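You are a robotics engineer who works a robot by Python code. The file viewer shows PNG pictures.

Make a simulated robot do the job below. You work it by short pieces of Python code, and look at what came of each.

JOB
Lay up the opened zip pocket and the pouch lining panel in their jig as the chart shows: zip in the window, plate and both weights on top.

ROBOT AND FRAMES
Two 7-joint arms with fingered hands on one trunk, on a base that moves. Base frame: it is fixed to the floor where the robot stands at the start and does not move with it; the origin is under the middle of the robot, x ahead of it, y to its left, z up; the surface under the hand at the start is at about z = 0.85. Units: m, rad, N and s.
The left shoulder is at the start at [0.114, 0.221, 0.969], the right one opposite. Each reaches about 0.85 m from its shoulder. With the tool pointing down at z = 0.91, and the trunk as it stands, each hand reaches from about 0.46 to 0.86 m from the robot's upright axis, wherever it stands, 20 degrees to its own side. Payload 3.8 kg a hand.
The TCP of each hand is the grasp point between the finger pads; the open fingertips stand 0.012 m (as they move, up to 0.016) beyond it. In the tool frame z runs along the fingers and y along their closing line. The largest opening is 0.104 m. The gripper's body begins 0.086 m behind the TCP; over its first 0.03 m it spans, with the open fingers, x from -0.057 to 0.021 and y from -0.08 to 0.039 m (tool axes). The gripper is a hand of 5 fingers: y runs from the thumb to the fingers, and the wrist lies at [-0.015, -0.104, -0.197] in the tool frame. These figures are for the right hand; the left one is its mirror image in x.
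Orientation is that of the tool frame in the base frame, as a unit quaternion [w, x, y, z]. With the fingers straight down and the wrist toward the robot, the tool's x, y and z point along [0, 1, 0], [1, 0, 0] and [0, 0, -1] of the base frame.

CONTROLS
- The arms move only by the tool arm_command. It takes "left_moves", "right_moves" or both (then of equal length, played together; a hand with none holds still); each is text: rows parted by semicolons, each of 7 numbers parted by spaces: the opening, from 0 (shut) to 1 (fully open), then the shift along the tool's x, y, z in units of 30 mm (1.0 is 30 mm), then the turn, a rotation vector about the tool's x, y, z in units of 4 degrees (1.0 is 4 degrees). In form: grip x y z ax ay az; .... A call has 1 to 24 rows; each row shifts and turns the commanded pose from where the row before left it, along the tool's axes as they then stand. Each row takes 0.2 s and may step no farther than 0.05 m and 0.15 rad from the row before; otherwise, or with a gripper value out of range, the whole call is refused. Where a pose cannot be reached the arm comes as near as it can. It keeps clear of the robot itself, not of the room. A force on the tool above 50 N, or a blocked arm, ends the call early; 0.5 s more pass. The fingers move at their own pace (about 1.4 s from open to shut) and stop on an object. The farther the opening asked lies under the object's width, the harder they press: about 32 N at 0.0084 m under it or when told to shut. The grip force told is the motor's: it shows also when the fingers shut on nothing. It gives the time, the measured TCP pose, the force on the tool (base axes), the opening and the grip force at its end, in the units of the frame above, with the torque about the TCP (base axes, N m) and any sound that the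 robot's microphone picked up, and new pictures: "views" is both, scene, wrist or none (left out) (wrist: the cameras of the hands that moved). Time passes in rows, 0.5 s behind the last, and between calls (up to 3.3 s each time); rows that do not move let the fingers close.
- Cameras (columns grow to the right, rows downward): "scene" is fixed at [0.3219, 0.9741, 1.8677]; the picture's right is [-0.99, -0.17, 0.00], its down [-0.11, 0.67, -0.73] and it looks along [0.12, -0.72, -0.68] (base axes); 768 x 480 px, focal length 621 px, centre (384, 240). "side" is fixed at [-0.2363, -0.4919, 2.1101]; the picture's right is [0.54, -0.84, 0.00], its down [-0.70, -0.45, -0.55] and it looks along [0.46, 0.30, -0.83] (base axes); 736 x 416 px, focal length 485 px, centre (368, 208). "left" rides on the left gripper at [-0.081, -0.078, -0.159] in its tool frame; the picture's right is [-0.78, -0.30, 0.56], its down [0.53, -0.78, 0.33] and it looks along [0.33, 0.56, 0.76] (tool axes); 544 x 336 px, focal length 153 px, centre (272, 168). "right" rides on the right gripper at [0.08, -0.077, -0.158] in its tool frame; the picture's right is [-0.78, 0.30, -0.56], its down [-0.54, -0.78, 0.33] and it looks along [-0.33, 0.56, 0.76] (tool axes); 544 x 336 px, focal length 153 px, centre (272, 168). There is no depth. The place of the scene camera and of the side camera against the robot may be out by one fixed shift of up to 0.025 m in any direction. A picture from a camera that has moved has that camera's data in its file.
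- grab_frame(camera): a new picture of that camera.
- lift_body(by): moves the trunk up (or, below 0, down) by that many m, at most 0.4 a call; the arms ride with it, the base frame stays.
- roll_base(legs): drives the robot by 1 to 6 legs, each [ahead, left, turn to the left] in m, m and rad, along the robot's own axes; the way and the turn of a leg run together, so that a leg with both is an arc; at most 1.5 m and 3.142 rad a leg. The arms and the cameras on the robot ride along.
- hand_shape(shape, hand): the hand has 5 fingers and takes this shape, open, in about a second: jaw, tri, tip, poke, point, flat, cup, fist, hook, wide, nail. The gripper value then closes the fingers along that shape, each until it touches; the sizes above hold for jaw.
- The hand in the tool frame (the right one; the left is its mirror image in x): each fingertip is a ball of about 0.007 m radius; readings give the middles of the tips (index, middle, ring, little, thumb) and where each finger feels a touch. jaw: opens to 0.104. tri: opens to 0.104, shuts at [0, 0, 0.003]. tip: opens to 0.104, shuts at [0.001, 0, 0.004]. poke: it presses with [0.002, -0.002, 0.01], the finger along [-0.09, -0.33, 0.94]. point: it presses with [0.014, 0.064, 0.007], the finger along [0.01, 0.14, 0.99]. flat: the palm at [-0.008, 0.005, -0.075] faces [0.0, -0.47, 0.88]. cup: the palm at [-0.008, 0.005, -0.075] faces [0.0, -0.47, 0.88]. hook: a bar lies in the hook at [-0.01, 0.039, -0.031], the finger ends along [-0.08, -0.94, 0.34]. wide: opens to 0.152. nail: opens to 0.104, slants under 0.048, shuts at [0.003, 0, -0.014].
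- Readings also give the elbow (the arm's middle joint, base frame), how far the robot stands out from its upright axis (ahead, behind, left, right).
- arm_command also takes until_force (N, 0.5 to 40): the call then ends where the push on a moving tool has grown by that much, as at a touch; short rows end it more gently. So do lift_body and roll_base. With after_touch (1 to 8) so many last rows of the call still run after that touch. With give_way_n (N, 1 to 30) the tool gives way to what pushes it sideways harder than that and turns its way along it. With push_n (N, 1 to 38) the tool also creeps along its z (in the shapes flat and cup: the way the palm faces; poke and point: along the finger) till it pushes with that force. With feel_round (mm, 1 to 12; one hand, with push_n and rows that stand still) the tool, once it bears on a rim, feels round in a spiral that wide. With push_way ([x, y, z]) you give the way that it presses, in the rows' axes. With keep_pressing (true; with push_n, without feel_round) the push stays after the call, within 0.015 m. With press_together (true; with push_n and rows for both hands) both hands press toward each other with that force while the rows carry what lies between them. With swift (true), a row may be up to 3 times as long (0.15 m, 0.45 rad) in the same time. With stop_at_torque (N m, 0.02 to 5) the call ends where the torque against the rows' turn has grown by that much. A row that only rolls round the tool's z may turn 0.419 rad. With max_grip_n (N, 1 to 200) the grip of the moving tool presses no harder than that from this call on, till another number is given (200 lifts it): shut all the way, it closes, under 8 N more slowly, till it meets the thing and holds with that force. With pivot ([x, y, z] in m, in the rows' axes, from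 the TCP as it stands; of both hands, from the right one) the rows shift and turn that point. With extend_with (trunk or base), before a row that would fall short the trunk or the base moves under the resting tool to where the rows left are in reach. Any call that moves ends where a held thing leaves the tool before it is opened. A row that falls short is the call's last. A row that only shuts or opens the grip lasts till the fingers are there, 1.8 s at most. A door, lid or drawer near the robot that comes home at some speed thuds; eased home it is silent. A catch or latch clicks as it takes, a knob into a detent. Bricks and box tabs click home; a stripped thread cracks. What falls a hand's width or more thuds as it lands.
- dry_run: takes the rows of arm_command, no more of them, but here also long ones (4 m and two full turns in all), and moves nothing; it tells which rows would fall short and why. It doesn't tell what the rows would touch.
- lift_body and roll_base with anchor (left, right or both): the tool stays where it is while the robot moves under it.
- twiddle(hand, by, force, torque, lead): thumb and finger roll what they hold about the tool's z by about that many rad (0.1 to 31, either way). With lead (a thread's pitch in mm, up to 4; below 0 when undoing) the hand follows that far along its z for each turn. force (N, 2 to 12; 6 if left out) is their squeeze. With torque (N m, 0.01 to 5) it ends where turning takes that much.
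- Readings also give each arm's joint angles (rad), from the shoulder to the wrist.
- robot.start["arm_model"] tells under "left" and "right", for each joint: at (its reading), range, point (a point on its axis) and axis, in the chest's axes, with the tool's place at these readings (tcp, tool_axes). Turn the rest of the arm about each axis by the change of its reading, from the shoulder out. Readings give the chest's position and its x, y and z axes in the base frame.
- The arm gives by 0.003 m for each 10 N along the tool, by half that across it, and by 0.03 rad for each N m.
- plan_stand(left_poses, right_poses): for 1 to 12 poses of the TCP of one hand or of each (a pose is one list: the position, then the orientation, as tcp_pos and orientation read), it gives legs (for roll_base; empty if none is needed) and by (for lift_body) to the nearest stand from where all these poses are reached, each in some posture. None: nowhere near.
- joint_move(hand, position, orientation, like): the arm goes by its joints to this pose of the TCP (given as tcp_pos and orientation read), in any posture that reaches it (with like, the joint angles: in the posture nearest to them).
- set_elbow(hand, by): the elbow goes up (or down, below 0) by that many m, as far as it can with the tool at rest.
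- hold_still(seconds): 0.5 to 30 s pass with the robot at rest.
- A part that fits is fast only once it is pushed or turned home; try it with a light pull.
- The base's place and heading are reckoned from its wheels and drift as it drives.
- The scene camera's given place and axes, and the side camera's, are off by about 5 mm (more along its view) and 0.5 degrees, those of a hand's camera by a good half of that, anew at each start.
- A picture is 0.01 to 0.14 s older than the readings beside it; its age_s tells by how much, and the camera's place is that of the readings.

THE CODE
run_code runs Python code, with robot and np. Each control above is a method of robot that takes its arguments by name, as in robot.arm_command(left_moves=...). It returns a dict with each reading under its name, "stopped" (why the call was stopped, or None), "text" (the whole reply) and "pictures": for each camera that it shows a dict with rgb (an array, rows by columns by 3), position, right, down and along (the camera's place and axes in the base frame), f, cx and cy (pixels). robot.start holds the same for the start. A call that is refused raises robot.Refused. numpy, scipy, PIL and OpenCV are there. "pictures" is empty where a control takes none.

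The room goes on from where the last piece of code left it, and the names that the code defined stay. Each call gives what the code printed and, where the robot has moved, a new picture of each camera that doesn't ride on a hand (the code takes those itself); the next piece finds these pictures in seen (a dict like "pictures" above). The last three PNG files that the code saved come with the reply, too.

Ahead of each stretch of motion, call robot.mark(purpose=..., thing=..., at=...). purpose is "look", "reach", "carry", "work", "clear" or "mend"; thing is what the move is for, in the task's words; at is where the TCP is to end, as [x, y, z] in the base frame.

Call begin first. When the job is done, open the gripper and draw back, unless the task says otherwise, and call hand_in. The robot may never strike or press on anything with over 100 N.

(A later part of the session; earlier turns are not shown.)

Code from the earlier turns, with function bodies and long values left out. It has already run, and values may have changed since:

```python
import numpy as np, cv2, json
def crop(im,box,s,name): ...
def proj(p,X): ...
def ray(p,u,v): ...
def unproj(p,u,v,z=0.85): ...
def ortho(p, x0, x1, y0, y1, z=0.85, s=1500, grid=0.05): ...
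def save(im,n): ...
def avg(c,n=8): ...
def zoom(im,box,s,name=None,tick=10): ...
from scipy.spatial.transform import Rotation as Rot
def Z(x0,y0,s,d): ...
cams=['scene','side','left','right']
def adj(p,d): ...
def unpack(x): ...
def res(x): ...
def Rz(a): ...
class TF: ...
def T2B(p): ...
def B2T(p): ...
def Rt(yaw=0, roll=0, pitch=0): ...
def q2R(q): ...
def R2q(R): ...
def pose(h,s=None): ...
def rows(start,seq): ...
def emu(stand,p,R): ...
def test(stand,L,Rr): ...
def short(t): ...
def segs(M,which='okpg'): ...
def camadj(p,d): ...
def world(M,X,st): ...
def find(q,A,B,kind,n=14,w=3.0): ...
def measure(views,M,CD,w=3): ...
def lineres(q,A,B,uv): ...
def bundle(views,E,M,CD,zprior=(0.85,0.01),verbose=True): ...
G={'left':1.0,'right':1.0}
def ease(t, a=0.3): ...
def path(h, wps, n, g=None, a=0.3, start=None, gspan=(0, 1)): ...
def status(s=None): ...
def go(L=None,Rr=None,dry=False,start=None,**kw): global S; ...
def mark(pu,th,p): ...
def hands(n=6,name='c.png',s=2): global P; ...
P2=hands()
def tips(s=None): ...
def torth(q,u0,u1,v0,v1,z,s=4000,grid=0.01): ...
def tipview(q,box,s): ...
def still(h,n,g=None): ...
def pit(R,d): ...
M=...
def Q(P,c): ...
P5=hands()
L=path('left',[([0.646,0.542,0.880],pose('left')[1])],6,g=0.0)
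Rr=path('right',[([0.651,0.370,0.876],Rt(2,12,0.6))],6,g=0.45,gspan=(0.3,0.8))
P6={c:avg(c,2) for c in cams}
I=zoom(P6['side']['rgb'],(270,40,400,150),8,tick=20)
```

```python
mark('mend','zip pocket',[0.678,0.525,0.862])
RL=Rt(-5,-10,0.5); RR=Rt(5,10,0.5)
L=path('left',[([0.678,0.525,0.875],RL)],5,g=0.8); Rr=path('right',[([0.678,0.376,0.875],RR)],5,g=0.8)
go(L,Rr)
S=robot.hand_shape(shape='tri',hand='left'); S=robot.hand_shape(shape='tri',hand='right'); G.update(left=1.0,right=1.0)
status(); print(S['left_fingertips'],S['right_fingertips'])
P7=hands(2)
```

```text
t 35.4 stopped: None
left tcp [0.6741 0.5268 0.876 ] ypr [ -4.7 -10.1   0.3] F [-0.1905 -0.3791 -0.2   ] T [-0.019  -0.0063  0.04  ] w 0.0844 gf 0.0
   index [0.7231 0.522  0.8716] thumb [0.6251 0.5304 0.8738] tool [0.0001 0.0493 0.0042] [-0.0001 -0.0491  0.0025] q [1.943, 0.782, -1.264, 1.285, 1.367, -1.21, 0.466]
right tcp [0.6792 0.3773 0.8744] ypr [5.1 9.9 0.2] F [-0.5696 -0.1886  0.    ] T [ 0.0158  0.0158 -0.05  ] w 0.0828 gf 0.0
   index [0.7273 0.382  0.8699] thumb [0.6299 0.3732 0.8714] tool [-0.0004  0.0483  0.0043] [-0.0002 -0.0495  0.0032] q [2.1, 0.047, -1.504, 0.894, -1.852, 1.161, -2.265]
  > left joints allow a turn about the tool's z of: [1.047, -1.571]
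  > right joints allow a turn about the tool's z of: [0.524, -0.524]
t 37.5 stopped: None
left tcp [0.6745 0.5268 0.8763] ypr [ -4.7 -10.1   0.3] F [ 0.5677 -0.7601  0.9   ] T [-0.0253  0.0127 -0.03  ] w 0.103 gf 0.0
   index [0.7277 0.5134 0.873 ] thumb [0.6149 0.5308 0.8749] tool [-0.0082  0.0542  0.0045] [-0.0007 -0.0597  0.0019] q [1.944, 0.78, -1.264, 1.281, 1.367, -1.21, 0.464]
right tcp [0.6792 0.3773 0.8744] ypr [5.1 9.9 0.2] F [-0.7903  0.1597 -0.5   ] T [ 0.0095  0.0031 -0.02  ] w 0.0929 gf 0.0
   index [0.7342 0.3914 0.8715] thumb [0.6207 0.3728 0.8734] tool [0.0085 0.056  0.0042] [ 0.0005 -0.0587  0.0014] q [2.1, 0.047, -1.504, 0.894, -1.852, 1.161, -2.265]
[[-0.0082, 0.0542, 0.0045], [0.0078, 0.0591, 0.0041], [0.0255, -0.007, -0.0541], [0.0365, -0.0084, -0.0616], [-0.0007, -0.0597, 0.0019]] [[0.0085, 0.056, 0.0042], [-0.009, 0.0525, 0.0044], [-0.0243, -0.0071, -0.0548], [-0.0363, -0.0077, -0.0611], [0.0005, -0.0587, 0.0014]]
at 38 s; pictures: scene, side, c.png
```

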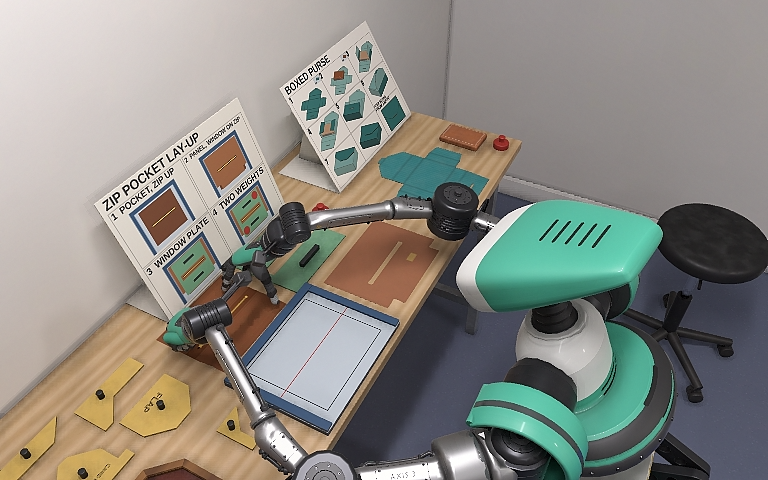

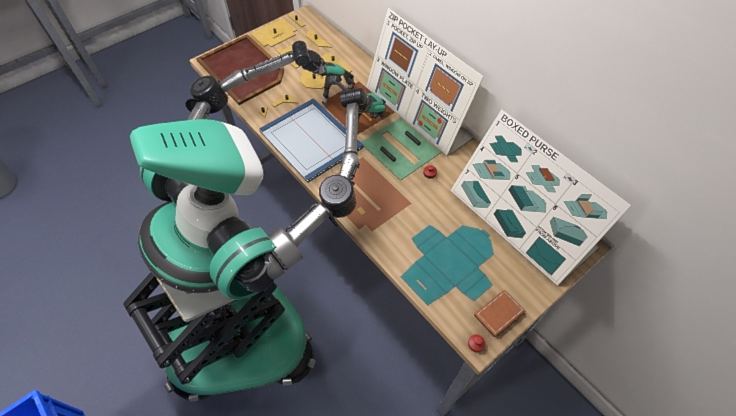

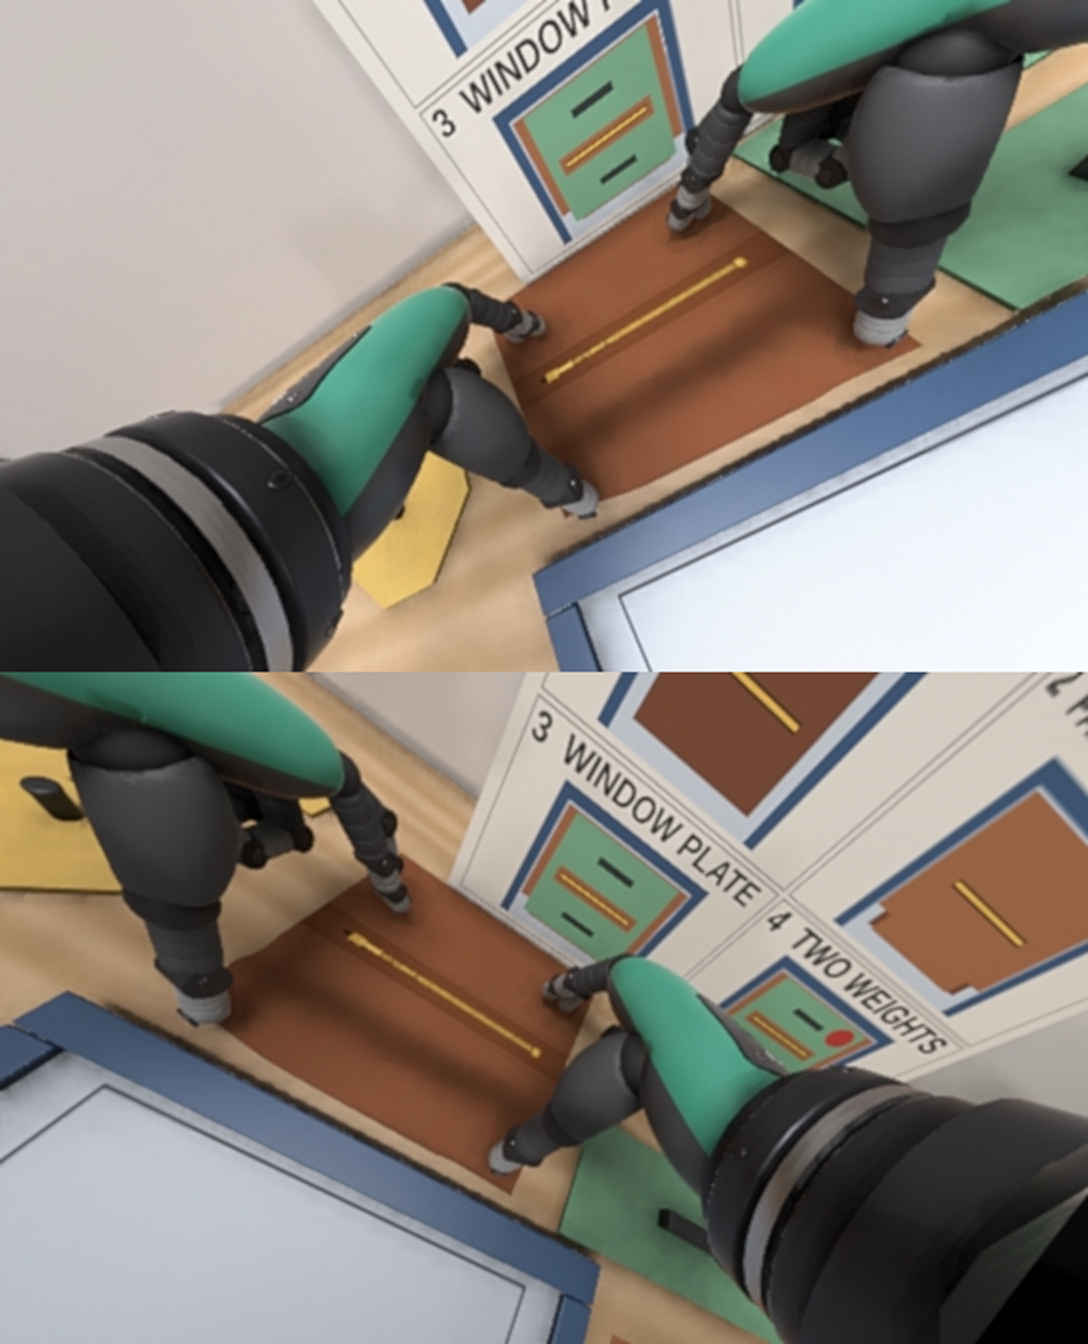

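```python
CMD={h:pose(h) for h in('left','right')}
_pose=pose
def cpose(h): return CMD[h]
def blend(a,b,w):
    return a[0]+(b[0]-a[0])*w, a[1]@Rot.from_rotvec(Rot.from_matrix(a[1].T@b[1]).as_rotvec()*w).as_matrix()
_path=path
def path(h,wps,n,**k):
    k.setdefault('start',CMD[h]); return _path(h,wps,n,**k)
def still(h,n,g=None): return [(G[h] if g is None else g,*CMD[h])]*n
LOG=[]
def go(L=None,Rr=None,dry=False,**kw):
    global S
    a={}
    if L: a['left_moves']=rows(CMD['left'],L)
    if Rr: a['right_moves']=rows(CMD['right'],Rr)
    if dry:
        for h,q in(('left',L),('right',Rr)):
            if q: print(h,'max step',np.linalg.norm(np.diff([CMD[h][0]]+[x[1] for x in q],axis=0),axis=1).max().round(4))
        print(short(robot.dry_run(**a)['text'])); return
    S=robot.arm_command(**a,**kw); LOG.append(S)
    for h,q in(('left',L),('right',Rr)):
        if not q: continue
        G[h]=q[-1][0]; m=pose(h); t=(q[-1][1],q[-1][2]); F=np.array(S[h+'_force'])
        if S['stopped']: CMD[h]=m
        elif 'push_n' in kw:
            z=t[1][:,2]; p=t[0]+z*((m[0]-t[0])@z+0.0003*kw['push_n']); CMD[h]=(p,t[1])
        elif np.linalg.norm(F)<1.8: CMD[h]=blend(t,m,0.3)
        else: CMD[h]=t
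    status()
RL=Rt(-5,-10,-0.9); RR=Rt(5,10,-0.9)
mark('mend','zip pocket',[0.681,0.525,0.864])
L=path('left',[([0.681,0.526,0.8675],RL)],3,g=0.8); Rr=path('right',[([0.681,0.375,0.8675],RR)],3,g=0.8)
go(L,Rr)
go(still('left',6),still('right',6),push_n=7)
P8=hands(2)
```

```text
t 39.0 stopped: None
left tcp [0.6824 0.5234 0.8674] ypr [ -5.1 -10.1  -0.5] F [-0.6017 -0.4099  0.8   ] T [ 0.    0.   -0.02] w 0.0851 gf 0.1
   index [0.7301 0.5108 0.865 ] thumb [0.6331 0.5273 0.8642] tool [-0.0078  0.0486  0.0043] [ 0.0001 -0.0494  0.0028] q [1.927, 0.766, -1.264, 1.26, 1.356, -1.176, 0.452]
right tcp [0.6815 0.3753 0.8678] ypr [ 4.7 10.2 -0.4] F [-0.8531  0.3496 -0.4   ] T [-0.0411  0.0285 -0.01  ] w 0.0872 gf 5.2
   index [0.729  0.3887 0.8637] thumb [0.6326 0.3718 0.8651] tool [0.0085 0.0484 0.006 ] [ 0.     -0.049   0.0024] q [2.089, 0.063, -1.515, 0.922, -1.871, 1.14, -2.234]
  > left joints allow a turn about the tool's z of: [1.047, -1.571]
  > right joints allow a turn about the tool's z of: [0.698, -0.524]
t 40.7 stopped: None
left tcp [0.681  0.5231 0.8641] ypr [-5.1 -9.9 -0.9] F [1.5195 0.8192 7.1   ] T [ 0.0756 -0.1646  0.04  ] w 0.0758 gf 0.8
   index [0.7233 0.511  0.8621] thumb [0.6393 0.5262 0.8596] tool [-0.0078  0.0432  0.0041] [ 0.0002 -0.0419  0.0039] q [1.913, 0.77, -1.264, 1.271, 1.346, -1.162, 0.459]
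right tcp [0.682  0.3765 0.8621] ypr [ 4.8 10.1 -1.5] F [-0.7318 -2.2438  7.9   ] T [-0.0669 -0.2434 -0.08  ] w 0.0846 gf 0.0
   index [0.7296 0.3901 0.8615] thumb [0.6319 0.3729 0.8583] tool [0.0093 0.0485 0.0035] [ 0.     -0.0503  0.0025] q [2.079, 0.07, -1.527, 0.944, -1.895, 1.121, -2.208]
  > left_mean force: [0.6, 0.11, 4.65]
  > left_touch: [-, [0.0126, 0.0442, 0.0114], -, -, -]
  > right_mean force: [-0.17, -0.61, 3.95]
  > right_touch: [-, [-0.0131, 0.0501, 0.0121], -, -, -]
  > left joints allow a turn about the tool's z of: [1.047, -1.571]
  > right joints allow a turn about the tool's z of: [0.698, -0.524]
at 41 s; pictures: scene, side, c.png
```

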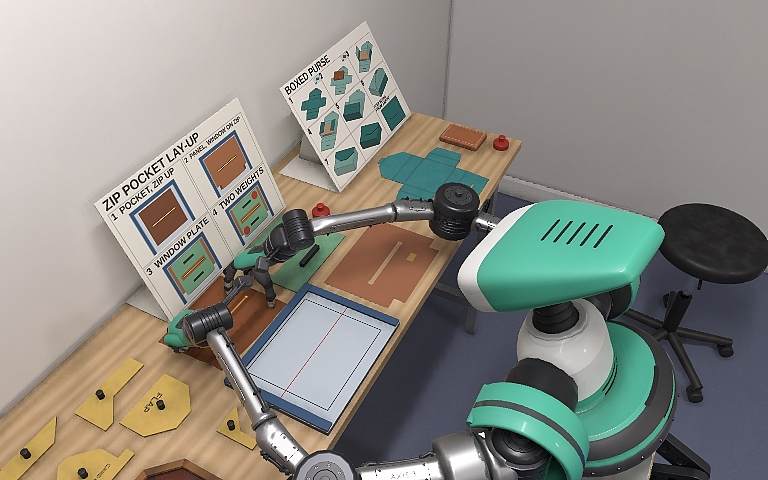

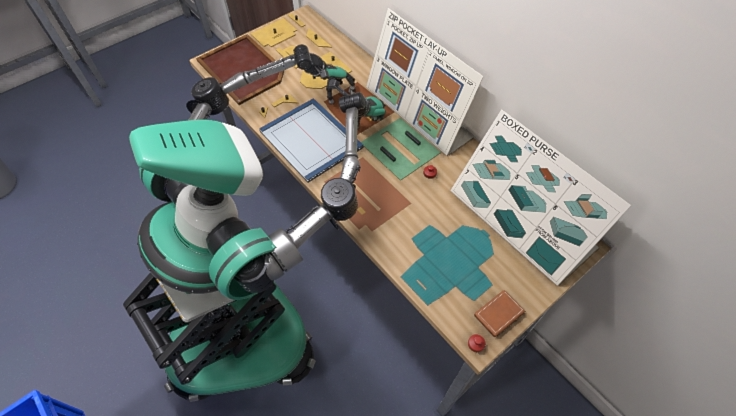

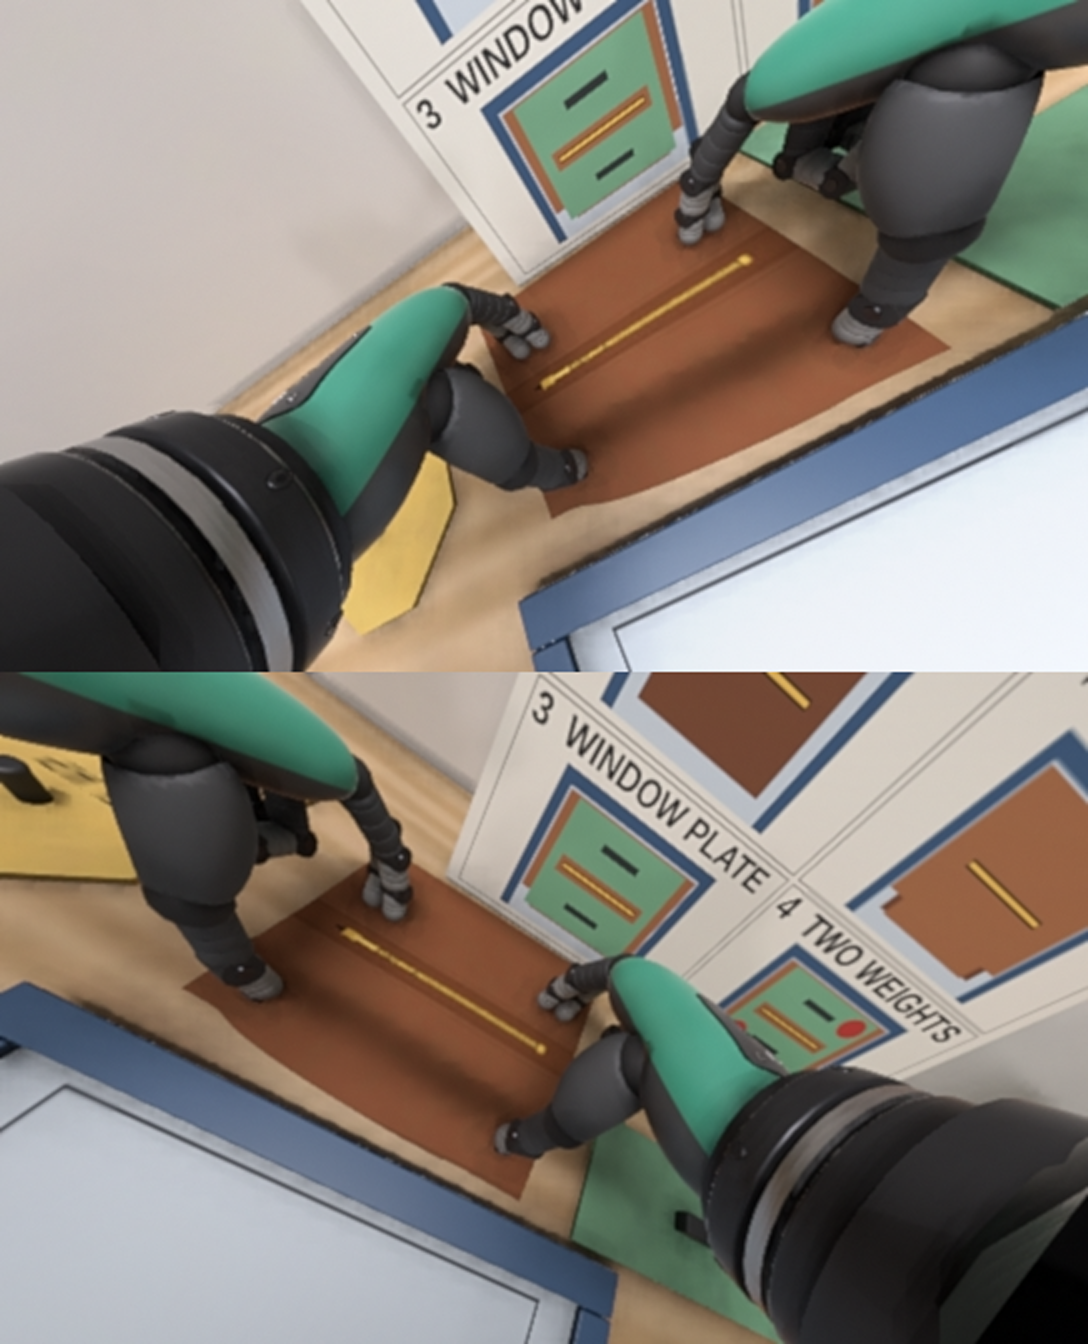

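```python
mark('work','zip pocket',[0.681,0.525,0.864])
L=[(g,CMD['left'][0],pit(CMD['left'][1],-0.2)) for g in (0,0,0,0)]
Rr=[(g,CMD['right'][0],pit(CMD['right'][1],-0.35)) for g in (0,0,0,0)]
go(L,Rr,push_n=7,max_grip_n=14)
P9=hands(1)
```

```text
t 42.0 stopped: None
left tcp [0.681  0.5221 0.8604] ypr [-5.2 -9.9 -1.2] F [1.3919 0.2502 1.8   ] T [-0.0063 -0.0126  0.    ] w 0.0249 gf 14.0
   index [0.6949 0.5122 0.8597] thumb [0.6746 0.5219 0.8622] tool [-0.0084  0.0147  0.0025] [-0.0011 -0.0063 -0.0018] q [1.906, 0.775, -1.264, 1.283, 1.34, -1.154, 0.463]
right tcp [0.6815 0.3777 0.8629] ypr [ 4.8 10.1 -1.3] F [ 0.7582 -0.381   9.3   ] T [-0.0539 -0.06    0.02  ] w 0.0633 gf 0.0
   index [0.7158 0.3896 0.8614] thumb [0.6422 0.3756 0.8596] tool [0.0086 0.0351 0.0038] [ 0.0006 -0.0394  0.0026] q [2.08, 0.07, -1.525, 0.944, -1.89, 1.122, -2.211]
  > left_mean force: [-0.14, -0.24, 4.6]
  > left_touch: [-, [0.0123, 0.0102, 0.0088], -, -, -]
  > right_mean force: [0.45, -0.36, 7.17]
  > right_touch: [-, [-0.0135, 0.0426, 0.0103], -, -, [-0.0059, -0.0427, 0.0114]]
  > left joints allow a turn about the tool's z of: [1.047, -1.571]
  > right joints allow a turn about the tool's z of: [0.698, -0.524]
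at 45 s; pictures: scene, side, c.png
```

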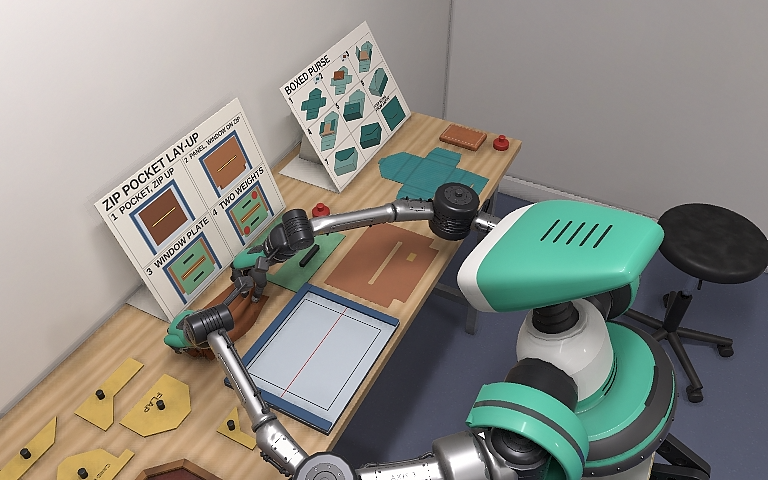

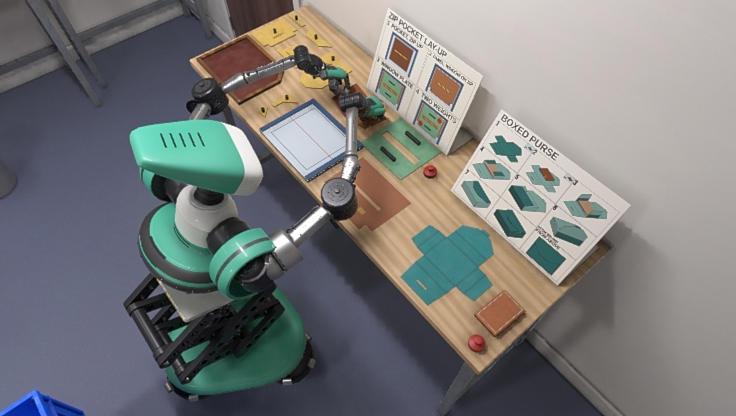

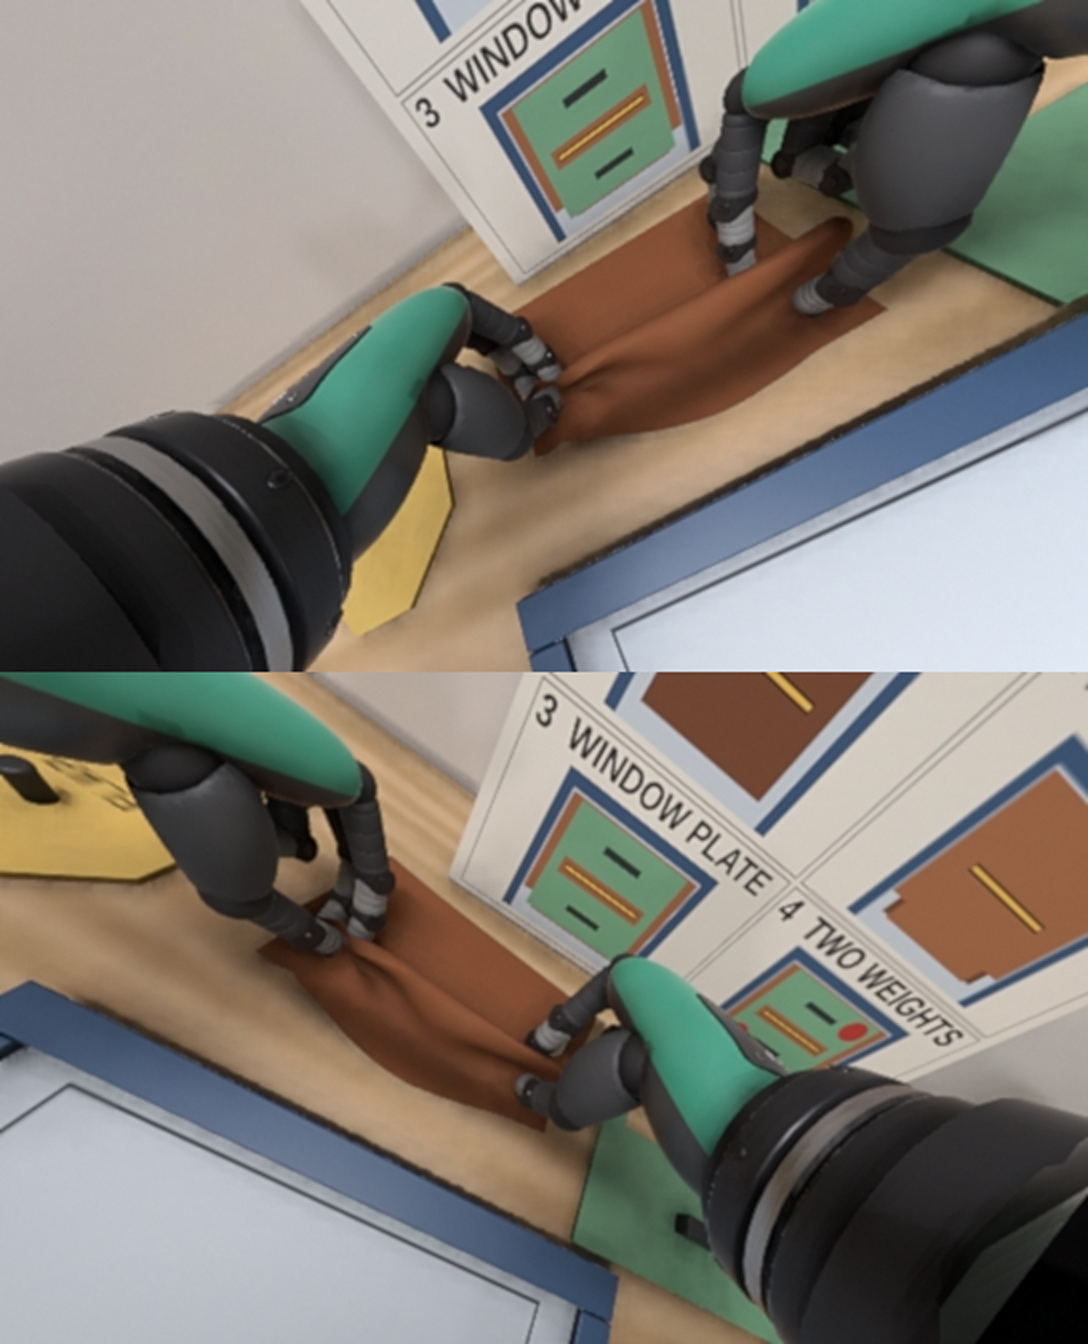

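```python
S=robot.hold_still(seconds=0.5); status(); print(S['left_fingertips'],S['right_fingertips'])
P9=hands(1)
save(np.vstack([zoom(P9['left']['rgb'],(235,80,465,245),5,tick=20),zoom(P9['right']['rgb'],(85,80,315,245),5,tick=20)]),'c.png')
```

```text
t 46.9 stopped: None
left tcp [0.6821 0.5222 0.8604] ypr [-5.3 -9.9 -1.3] F [ 0.2502 -1.3919  4.5   ] T [ 0.038   0.0126 -0.04  ] w 0.0074 gf 14.1
   index [0.6905 0.5122 0.8594] thumb [0.6785 0.5205 0.8606] tool [-0.0089  0.0092  0.0028] [-0.002  -0.0035  0.0001] q [1.909, 0.775, -1.264, 1.281, 1.342, -1.155, 0.463]
right tcp [0.6819 0.3775 0.8632] ypr [ 5.2 10.1 -1.4] F [ 0.0937 -0.601   6.    ] T [-0.0443 -0.0252  0.01  ] w 0.0001 gf 14.3
   index [0.682  0.3866 0.8608] thumb [0.6709 0.3776 0.8598] tool [0.0085 0.0008 0.004 ] [ 0.0005 -0.011   0.0033] q [2.08, 0.07, -1.527, 0.942, -1.892, 1.121, -2.215]
  > left_mean force: [0.59, -0.6, 4.55]
  > left_touch: [-, [0.014, 0.0043, 0.009], -, -, -]
  > right_mean force: [0.25, -0.19, 7.71]
  > right_touch: [-, [-0.0116, -0.0008, 0.0102], -, -, -]
[[-0.0089, 0.0092, 0.0028], [0.0098, 0.0071, 0.0018], [0.0248, -0.0042, -0.0655], [0.0377, -0.0044, -0.0701], [-0.002, -0.0035, 0.0001]] [[0.0085, 0.0008, 0.004], [-0.0077, 0.0017, 0.0029], [-0.0248, -0.0065, -0.0645], [-0.0355, -0.0073, -0.0691], [0.0005, -0.011, 0.0033]]
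at 47 s; pictures: scene, side, c.png
```

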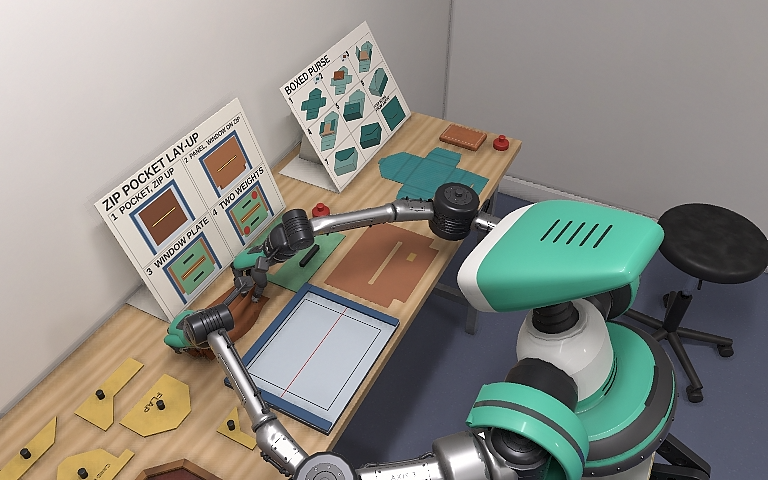

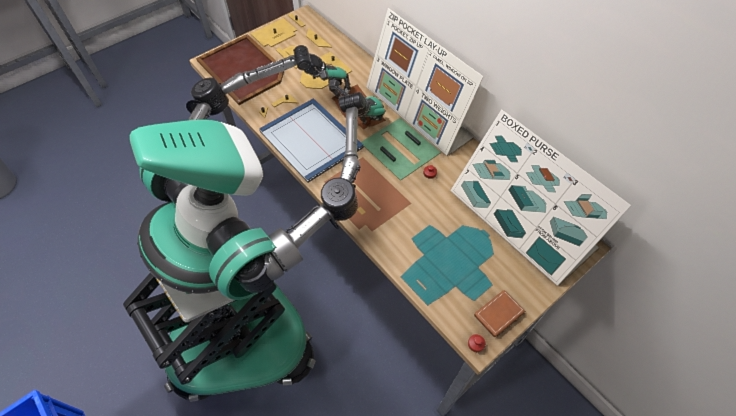

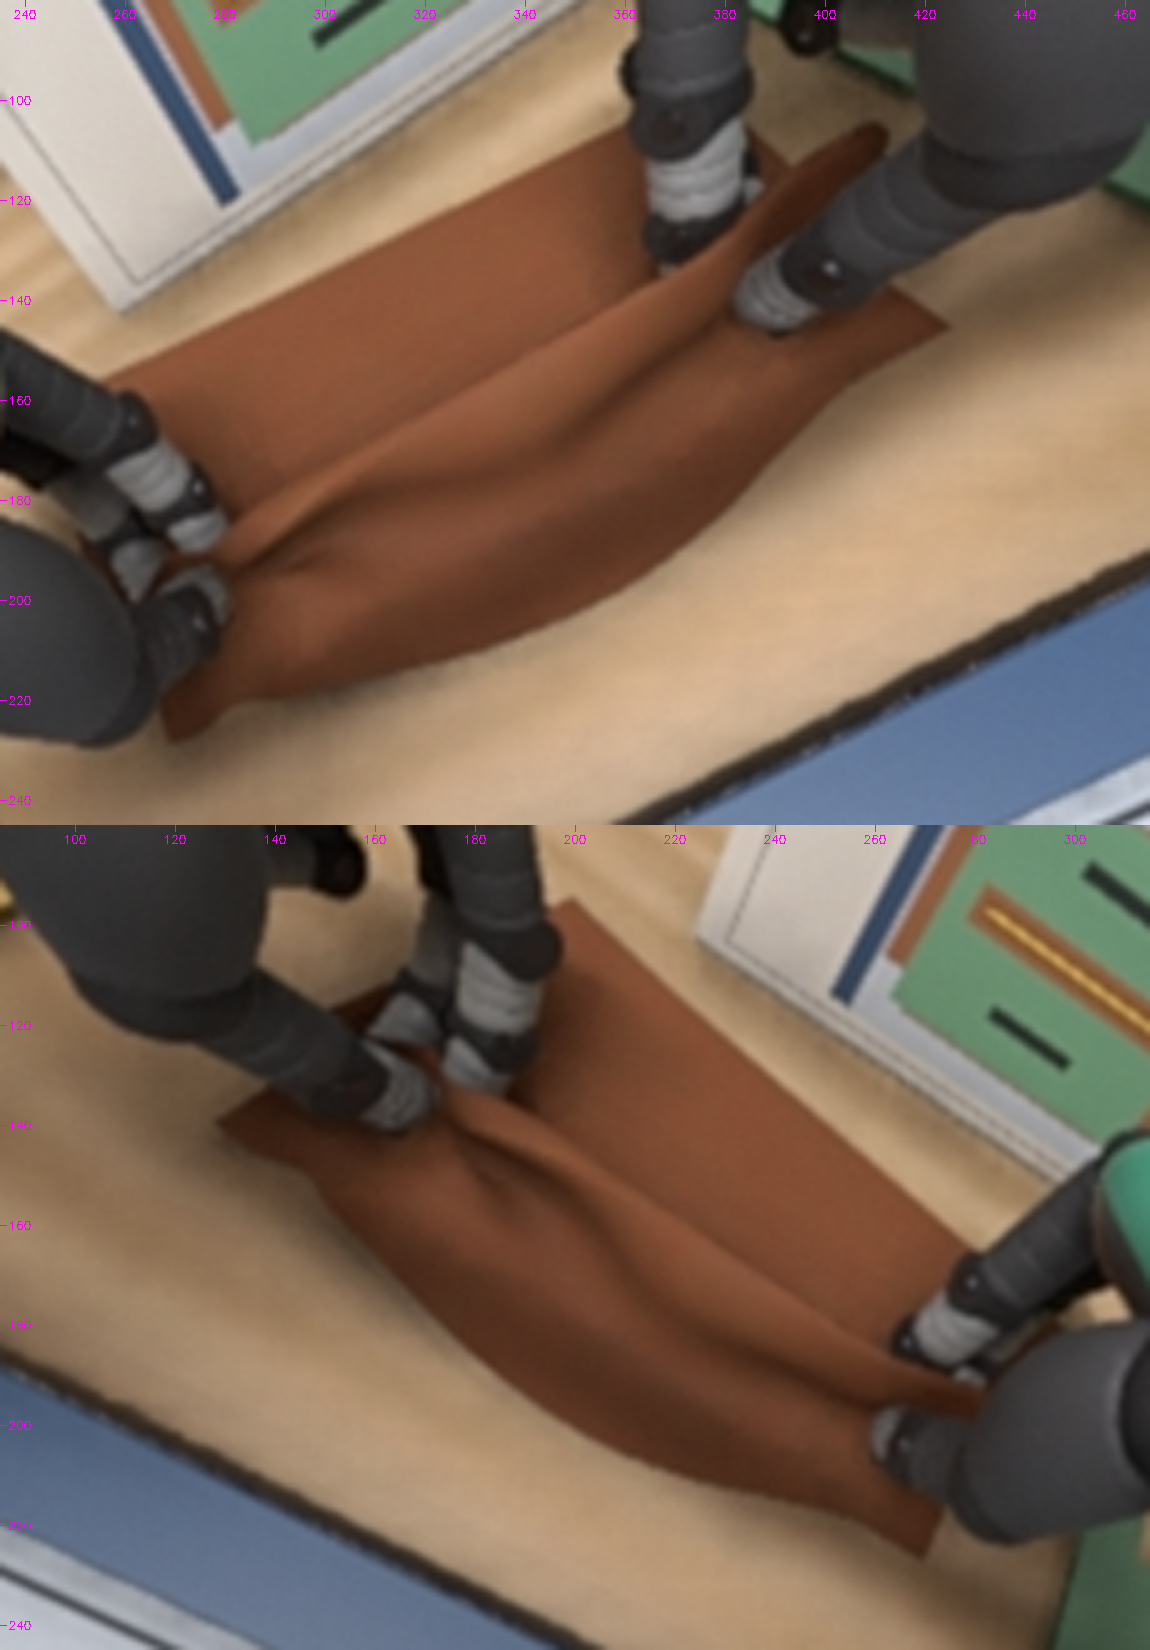

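```python
mark('carry','zip pocket',[0.672,0.522,0.915])
pl=B2T(CMD['left'][0]); pr=B2T(CMD['right'][0])
L=path('left',[([0.672,pl[1],0.912],CMD['left'][1])],8); Rr=path('right',[([0.672,pr[1],0.912],CMD['right'][1])],8)
go(L,Rr)
P10=hands(1)
```

```text
t 49.2 stopped: None
left tcp [0.6733 0.5231 0.9122] ypr [ -5.1 -10.1  -0.9] F [-0.3175 -0.6318  0.5   ] T [-0.0221  0.0032  0.01  ] w 0.0056 gf 6.1
   index [0.6803 0.5136 0.9111] thumb [0.6687 0.5218 0.9115] tool [-0.0085  0.0078  0.0028] [-0.0015 -0.0045  0.0009] q [1.983, 0.764, -1.22, 1.274, 1.36, -1.264, 0.461]
right tcp [0.6723 0.3776 0.9107] ypr [ 5.  10.1 -1.1] F [0.2848 0.0943 0.3   ] T [ 0.0411  0.0031 -0.02  ] w 0.0001 gf 6.3
   index [0.6728 0.388  0.9094] thumb [0.6613 0.3777 0.9073] tool [0.01   0.0013 0.0031] [ 0.0005 -0.011   0.0033] q [2.154, 0.065, -1.485, 0.935, -1.847, 1.201, -2.241]
  > left joints allow a turn about the tool's z of: [1.047, -1.571]
  > right joints allow a turn about the tool's z of: [0.698, -0.524]
at 49 s; pictures: scene, side, c.png
```

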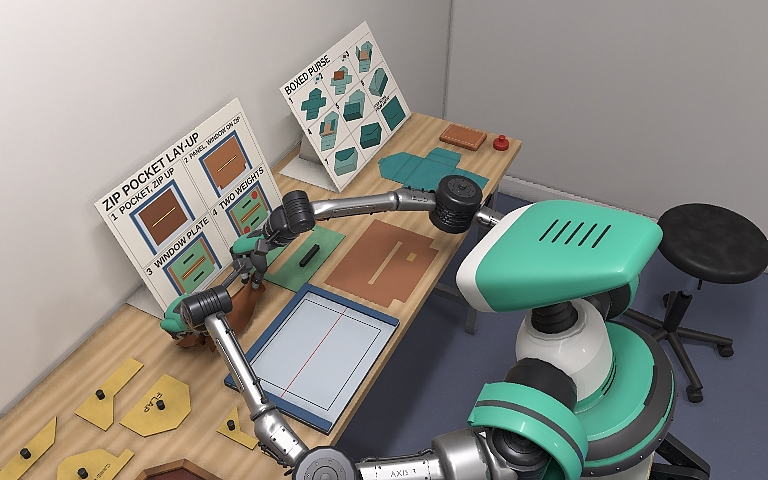

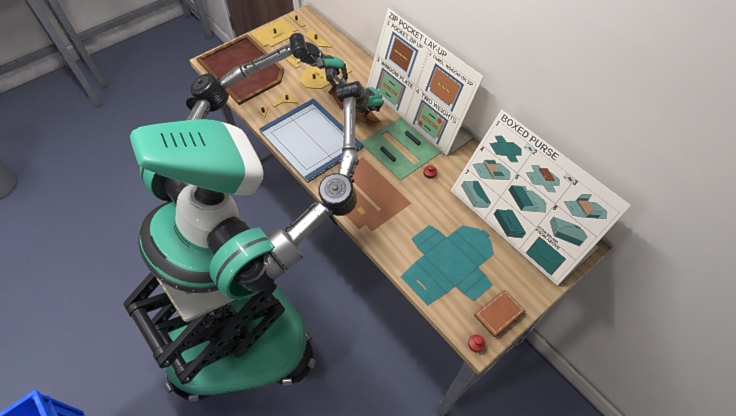

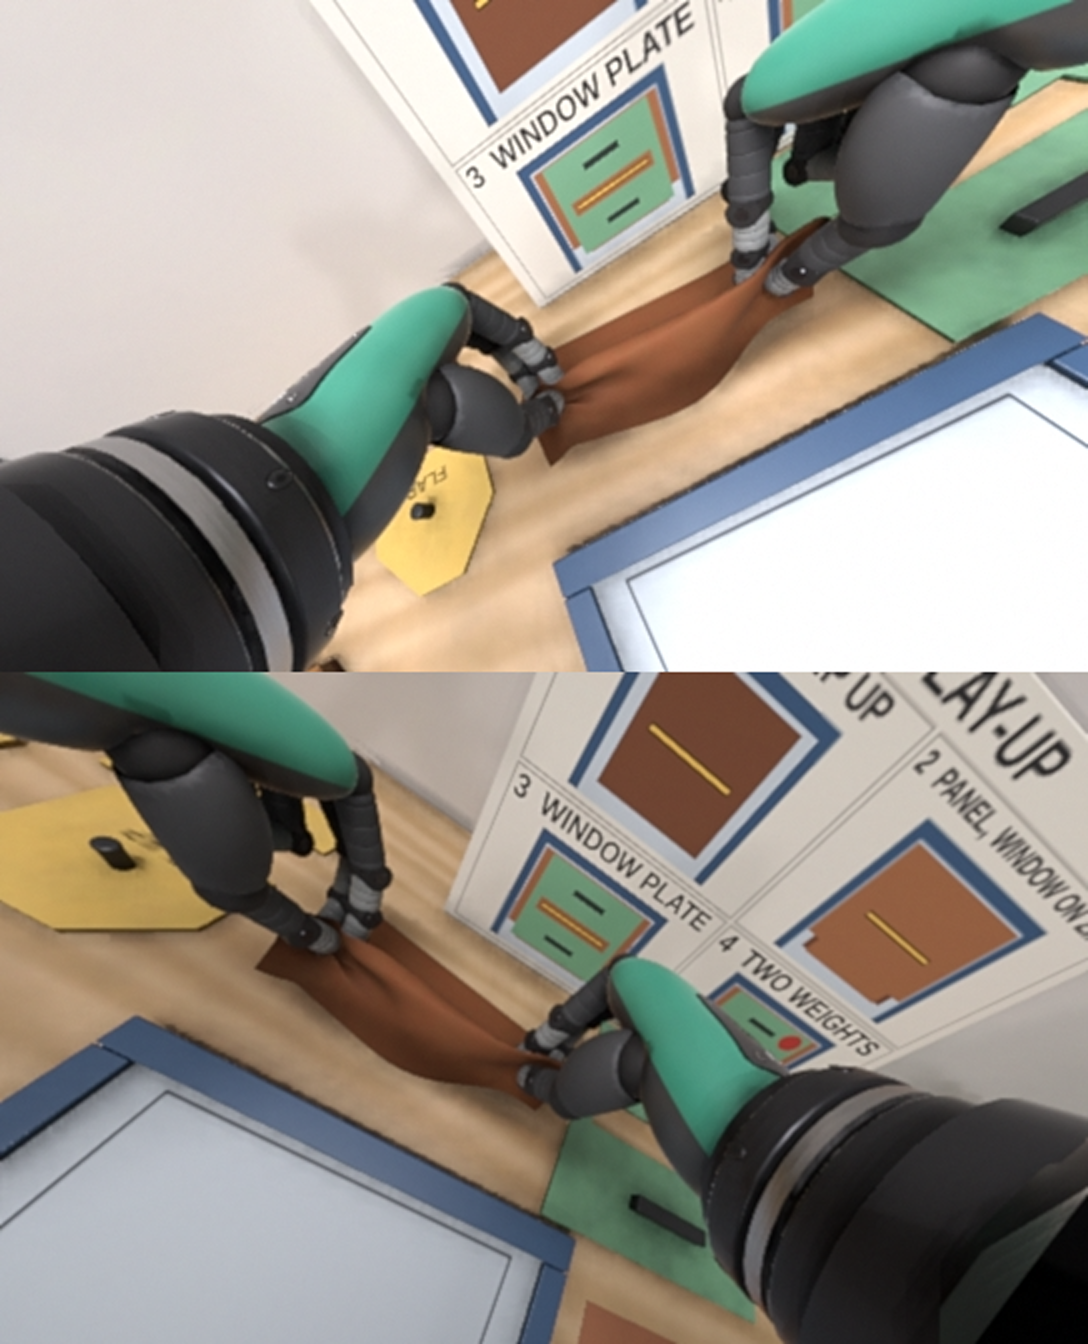

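```python
def tri(obs):
    A=np.zeros((3,3)); b=np.zeros(3); rs=[]
    for q,uv in obs:
        d=ray(q,*uv); d/=np.linalg.norm(d); Pm=np.eye(3)-np.outer(d,d); A+=Pm; b+=Pm@q['position']; rs.append((Pm,q['position']))
    X=np.linalg.solve(A,b); return B2T(X),round(float(max(np.linalg.norm(Pm@(X-o)) for Pm,o in rs)),4)
def curve(q1,c1,q2,c2):
    c2=np.array(c2,float); t=np.linspace(0,len(c2)-1,300); d=np.stack([np.interp(t,np.arange(len(c2)),c2[:,i]) for i in(0,1)],1)
    for uv in c1:
        r=[tri([(q1,uv),(q2,x)]) for x in d]; e=np.array([x[1] for x in r])
        loc=[i for i in range(len(e)) if e[i]<0.0006 and e[i]==e[max(0,i-8):i+9].min()]
        print(uv,[r[i][0] for i in loc[::max(1,len(loc)//3)]])
ql,qr=Q(P10,'left'),Q(P10,'right')
print(tri([(ql,(276,232.5)),(qr,(128,147.5))]),tri([(ql,(406,148)),(qr,(270,217))]))
curve(ql,np.array([(590,440),(620,432),(680,410),(720,380),(760,325)])/2,qr,np.array([(256,295),(285,302),(320,330),(360,360),(400,388),(440,403),(490,415),(540,434)])/2)
save(np.vstack([zoom(P10['left']['rgb'],(235,80,465,245),5,tick=20),zoom(P10['right']['rgb'],(85,80,315,245),5,tick=20)]),'c.png')
save(np.hstack([zoom(P10['scene']['rgb'],(150,230,310,380),5,tick=20),zoom(P10['side']['rgb'],(280,35,400,135),7.5,tick=20)]),'b.png')
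# wall heights
q0=Q(P2,'left'); q1=Q(P2,'right')
print('wall FL outer',tri([(q0,(280.5,253.5)),(q1,(86,162.5))]),'FR outer',tri([(q0,(518,139)),(q1,(296.5,265))]))
```

```text
(array([0.6415, 0.5419, 0.8937]), 0.0008) (array([0.6602, 0.353 , 0.8714]), 0.0012)
[295. 220.] [array([0.6315, 0.5052, 0.9366]), array([0.6318, 0.5055, 0.9354]), array([0.6322, 0.5057, 0.9342]), array([0.6356, 0.5082, 0.9218]), array([0.3727, 0.3244, 1.8478])]
[310. 216.] [array([0.619 , 0.4877, 0.972 ]), array([0.6266, 0.4904, 0.9445]), array([0.6368, 0.4944, 0.9049]), array([0.6675, 0.5062, 0.7874])]
[340. 205.] [array([0.6084, 0.4702, 1.0041]), array([0.6124, 0.4687, 0.9889]), array([0.6146, 0.4679, 0.9794]), array([0.6176, 0.4667, 0.9664])]
[360. 190.] [array([0.6353, 0.4349, 0.9011]), array([0.6358, 0.4345, 0.8994])]
[380.  162.5] [array([0.6799, 0.3605, 0.8096]), array([0.6819, 0.3581, 0.804 ])]
wall FL outer (array([0.5966, 0.5729, 0.8679]), 0.0001) FR outer (array([0.598 , 0.2921, 0.8654]), 0.0004)
at 49 s; pictures: c.png, b.png
```

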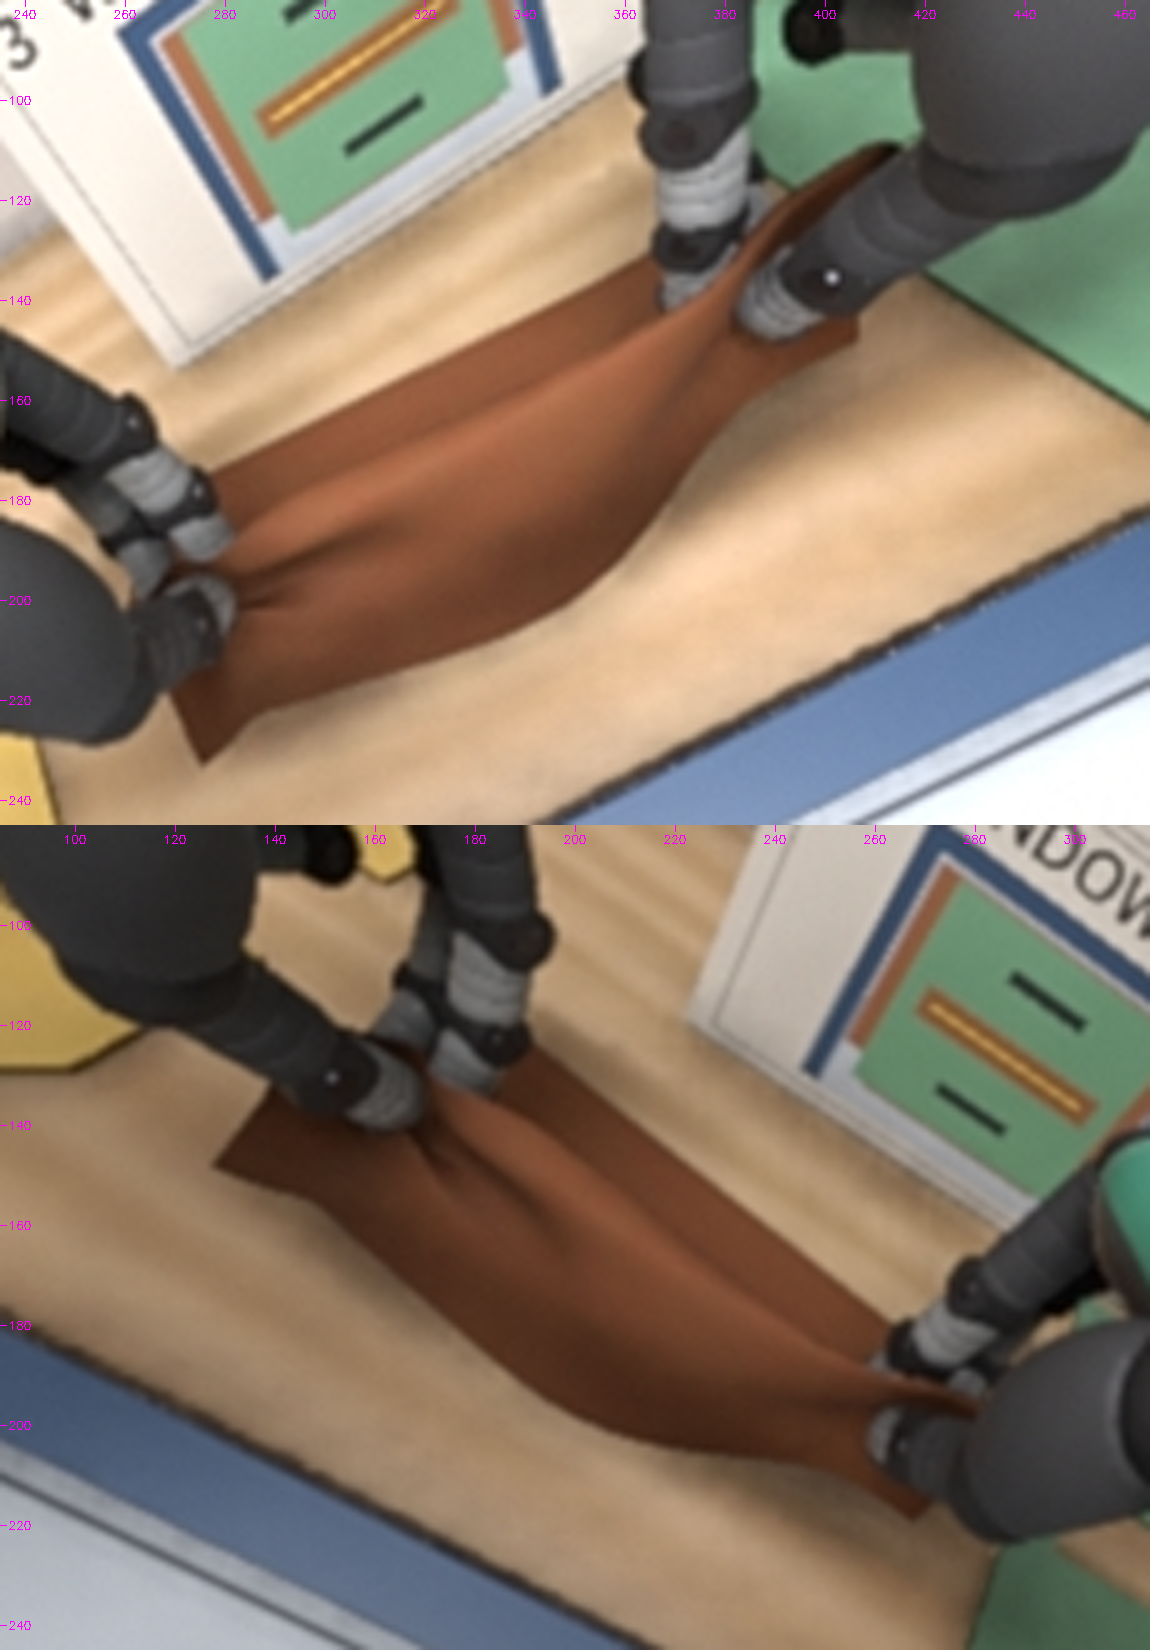

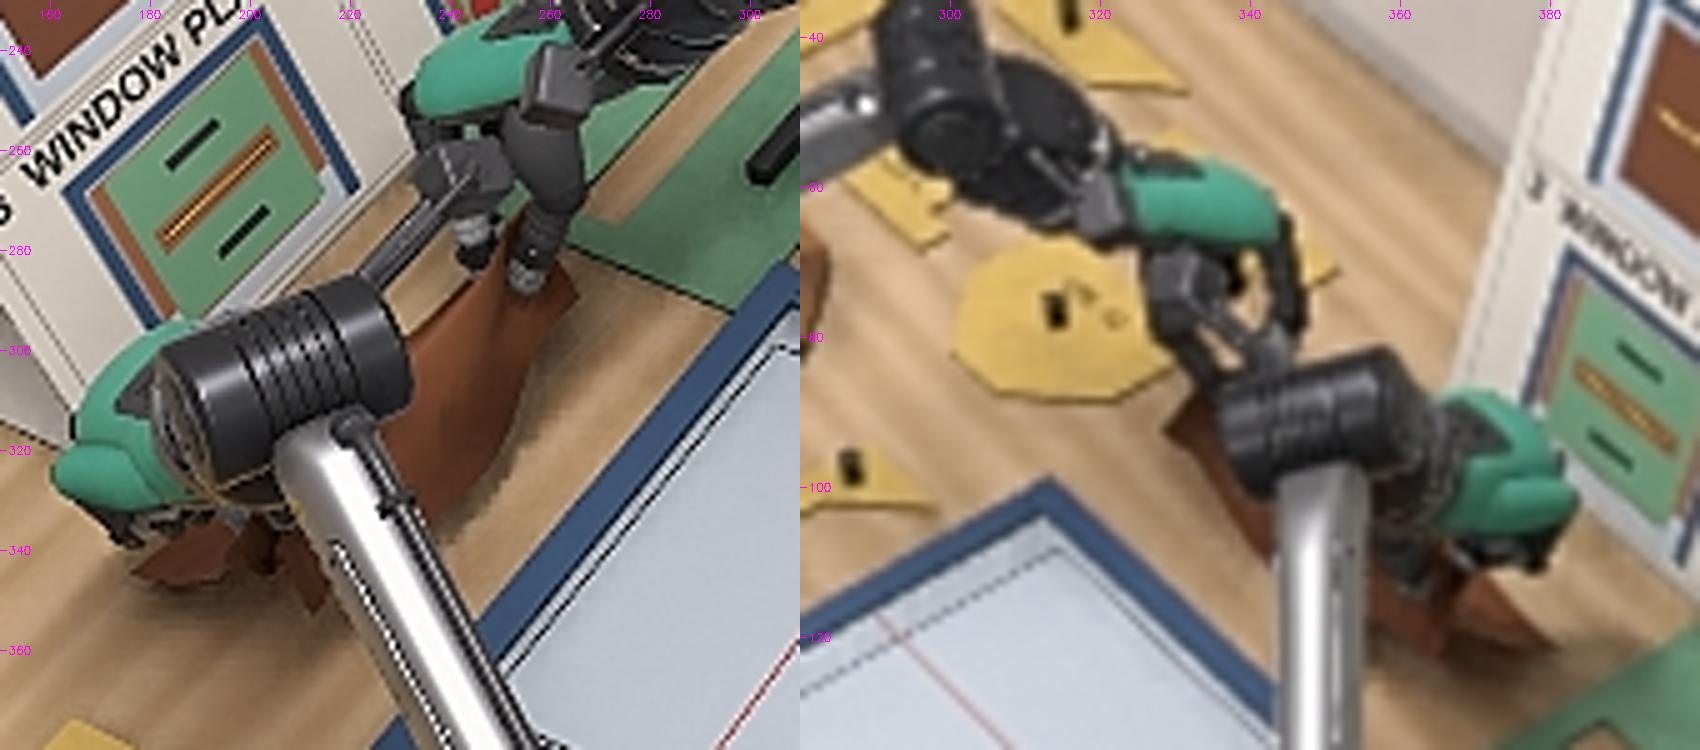

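```python
save(np.vstack([torth(Q(P9,c),0.60,0.80,0.32,0.60,M['zt'],3000) for c in('left','right')]),'a.png')
mark('carry','zip pocket',[0.4665,0.5056,0.875])
L=path('left',[([0.62,0.519,0.928],Rt(-5,-10,1)),([0.54,0.511,0.926],Rt(-5,-10,5)),([0.448,0.5056,0.908],Rt(-5,-10,7))],14)
Rr=path('right',[([0.62,0.3735,0.928],Rt(5,10,1)),([0.54,0.3655,0.926],Rt(5,10,5)),([0.448,0.360,0.908],Rt(5,10,7))],14)
go(L,Rr,dry=True)
go(L,Rr)
P11=hands(1)
```

```text
left max step 0.0237
right max step 0.0237
every row is in reach
t 52.4 stopped: None
left tcp [0.448  0.5063 0.908 ] ypr [ -4.9 -10.    6.8] F [ 0.8198 -1.2033  0.    ] T [-0.0316  0.0001 -0.01  ] w 0.0026 gf 6.1
   index [0.4533 0.4972 0.9041] thumb [0.4431 0.5051 0.9066] tool [-0.0078  0.0067  0.0046] [-0.0013 -0.0045  0.0022] q [1.99, 1.262, -1.15, 2.142, 1.56, -1.466, 0.848]
right tcp [0.4477 0.3619 0.9055] ypr [ 4.9 10.2  7. ] F [-0.2534 -0.1892  0.1   ] T [ 0.0347 -0.0412 -0.03  ] w 0.0001 gf 6.3
   index [0.4473 0.3712 0.9039] thumb [0.4369 0.3611 0.9034] tool [0.0089 0.0007 0.0032] [-0.0002 -0.0105  0.0034] q [2.217, 0.426, -1.415, 1.89, -1.749, 1.494, -1.691]
  > left joints allow a turn about the tool's z of: [2.793, -2.618]
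  > right joints allow a turn about the tool's z of: [2.094, -1.047]
at 52 s; pictures: scene, side, a.png, c.png
```

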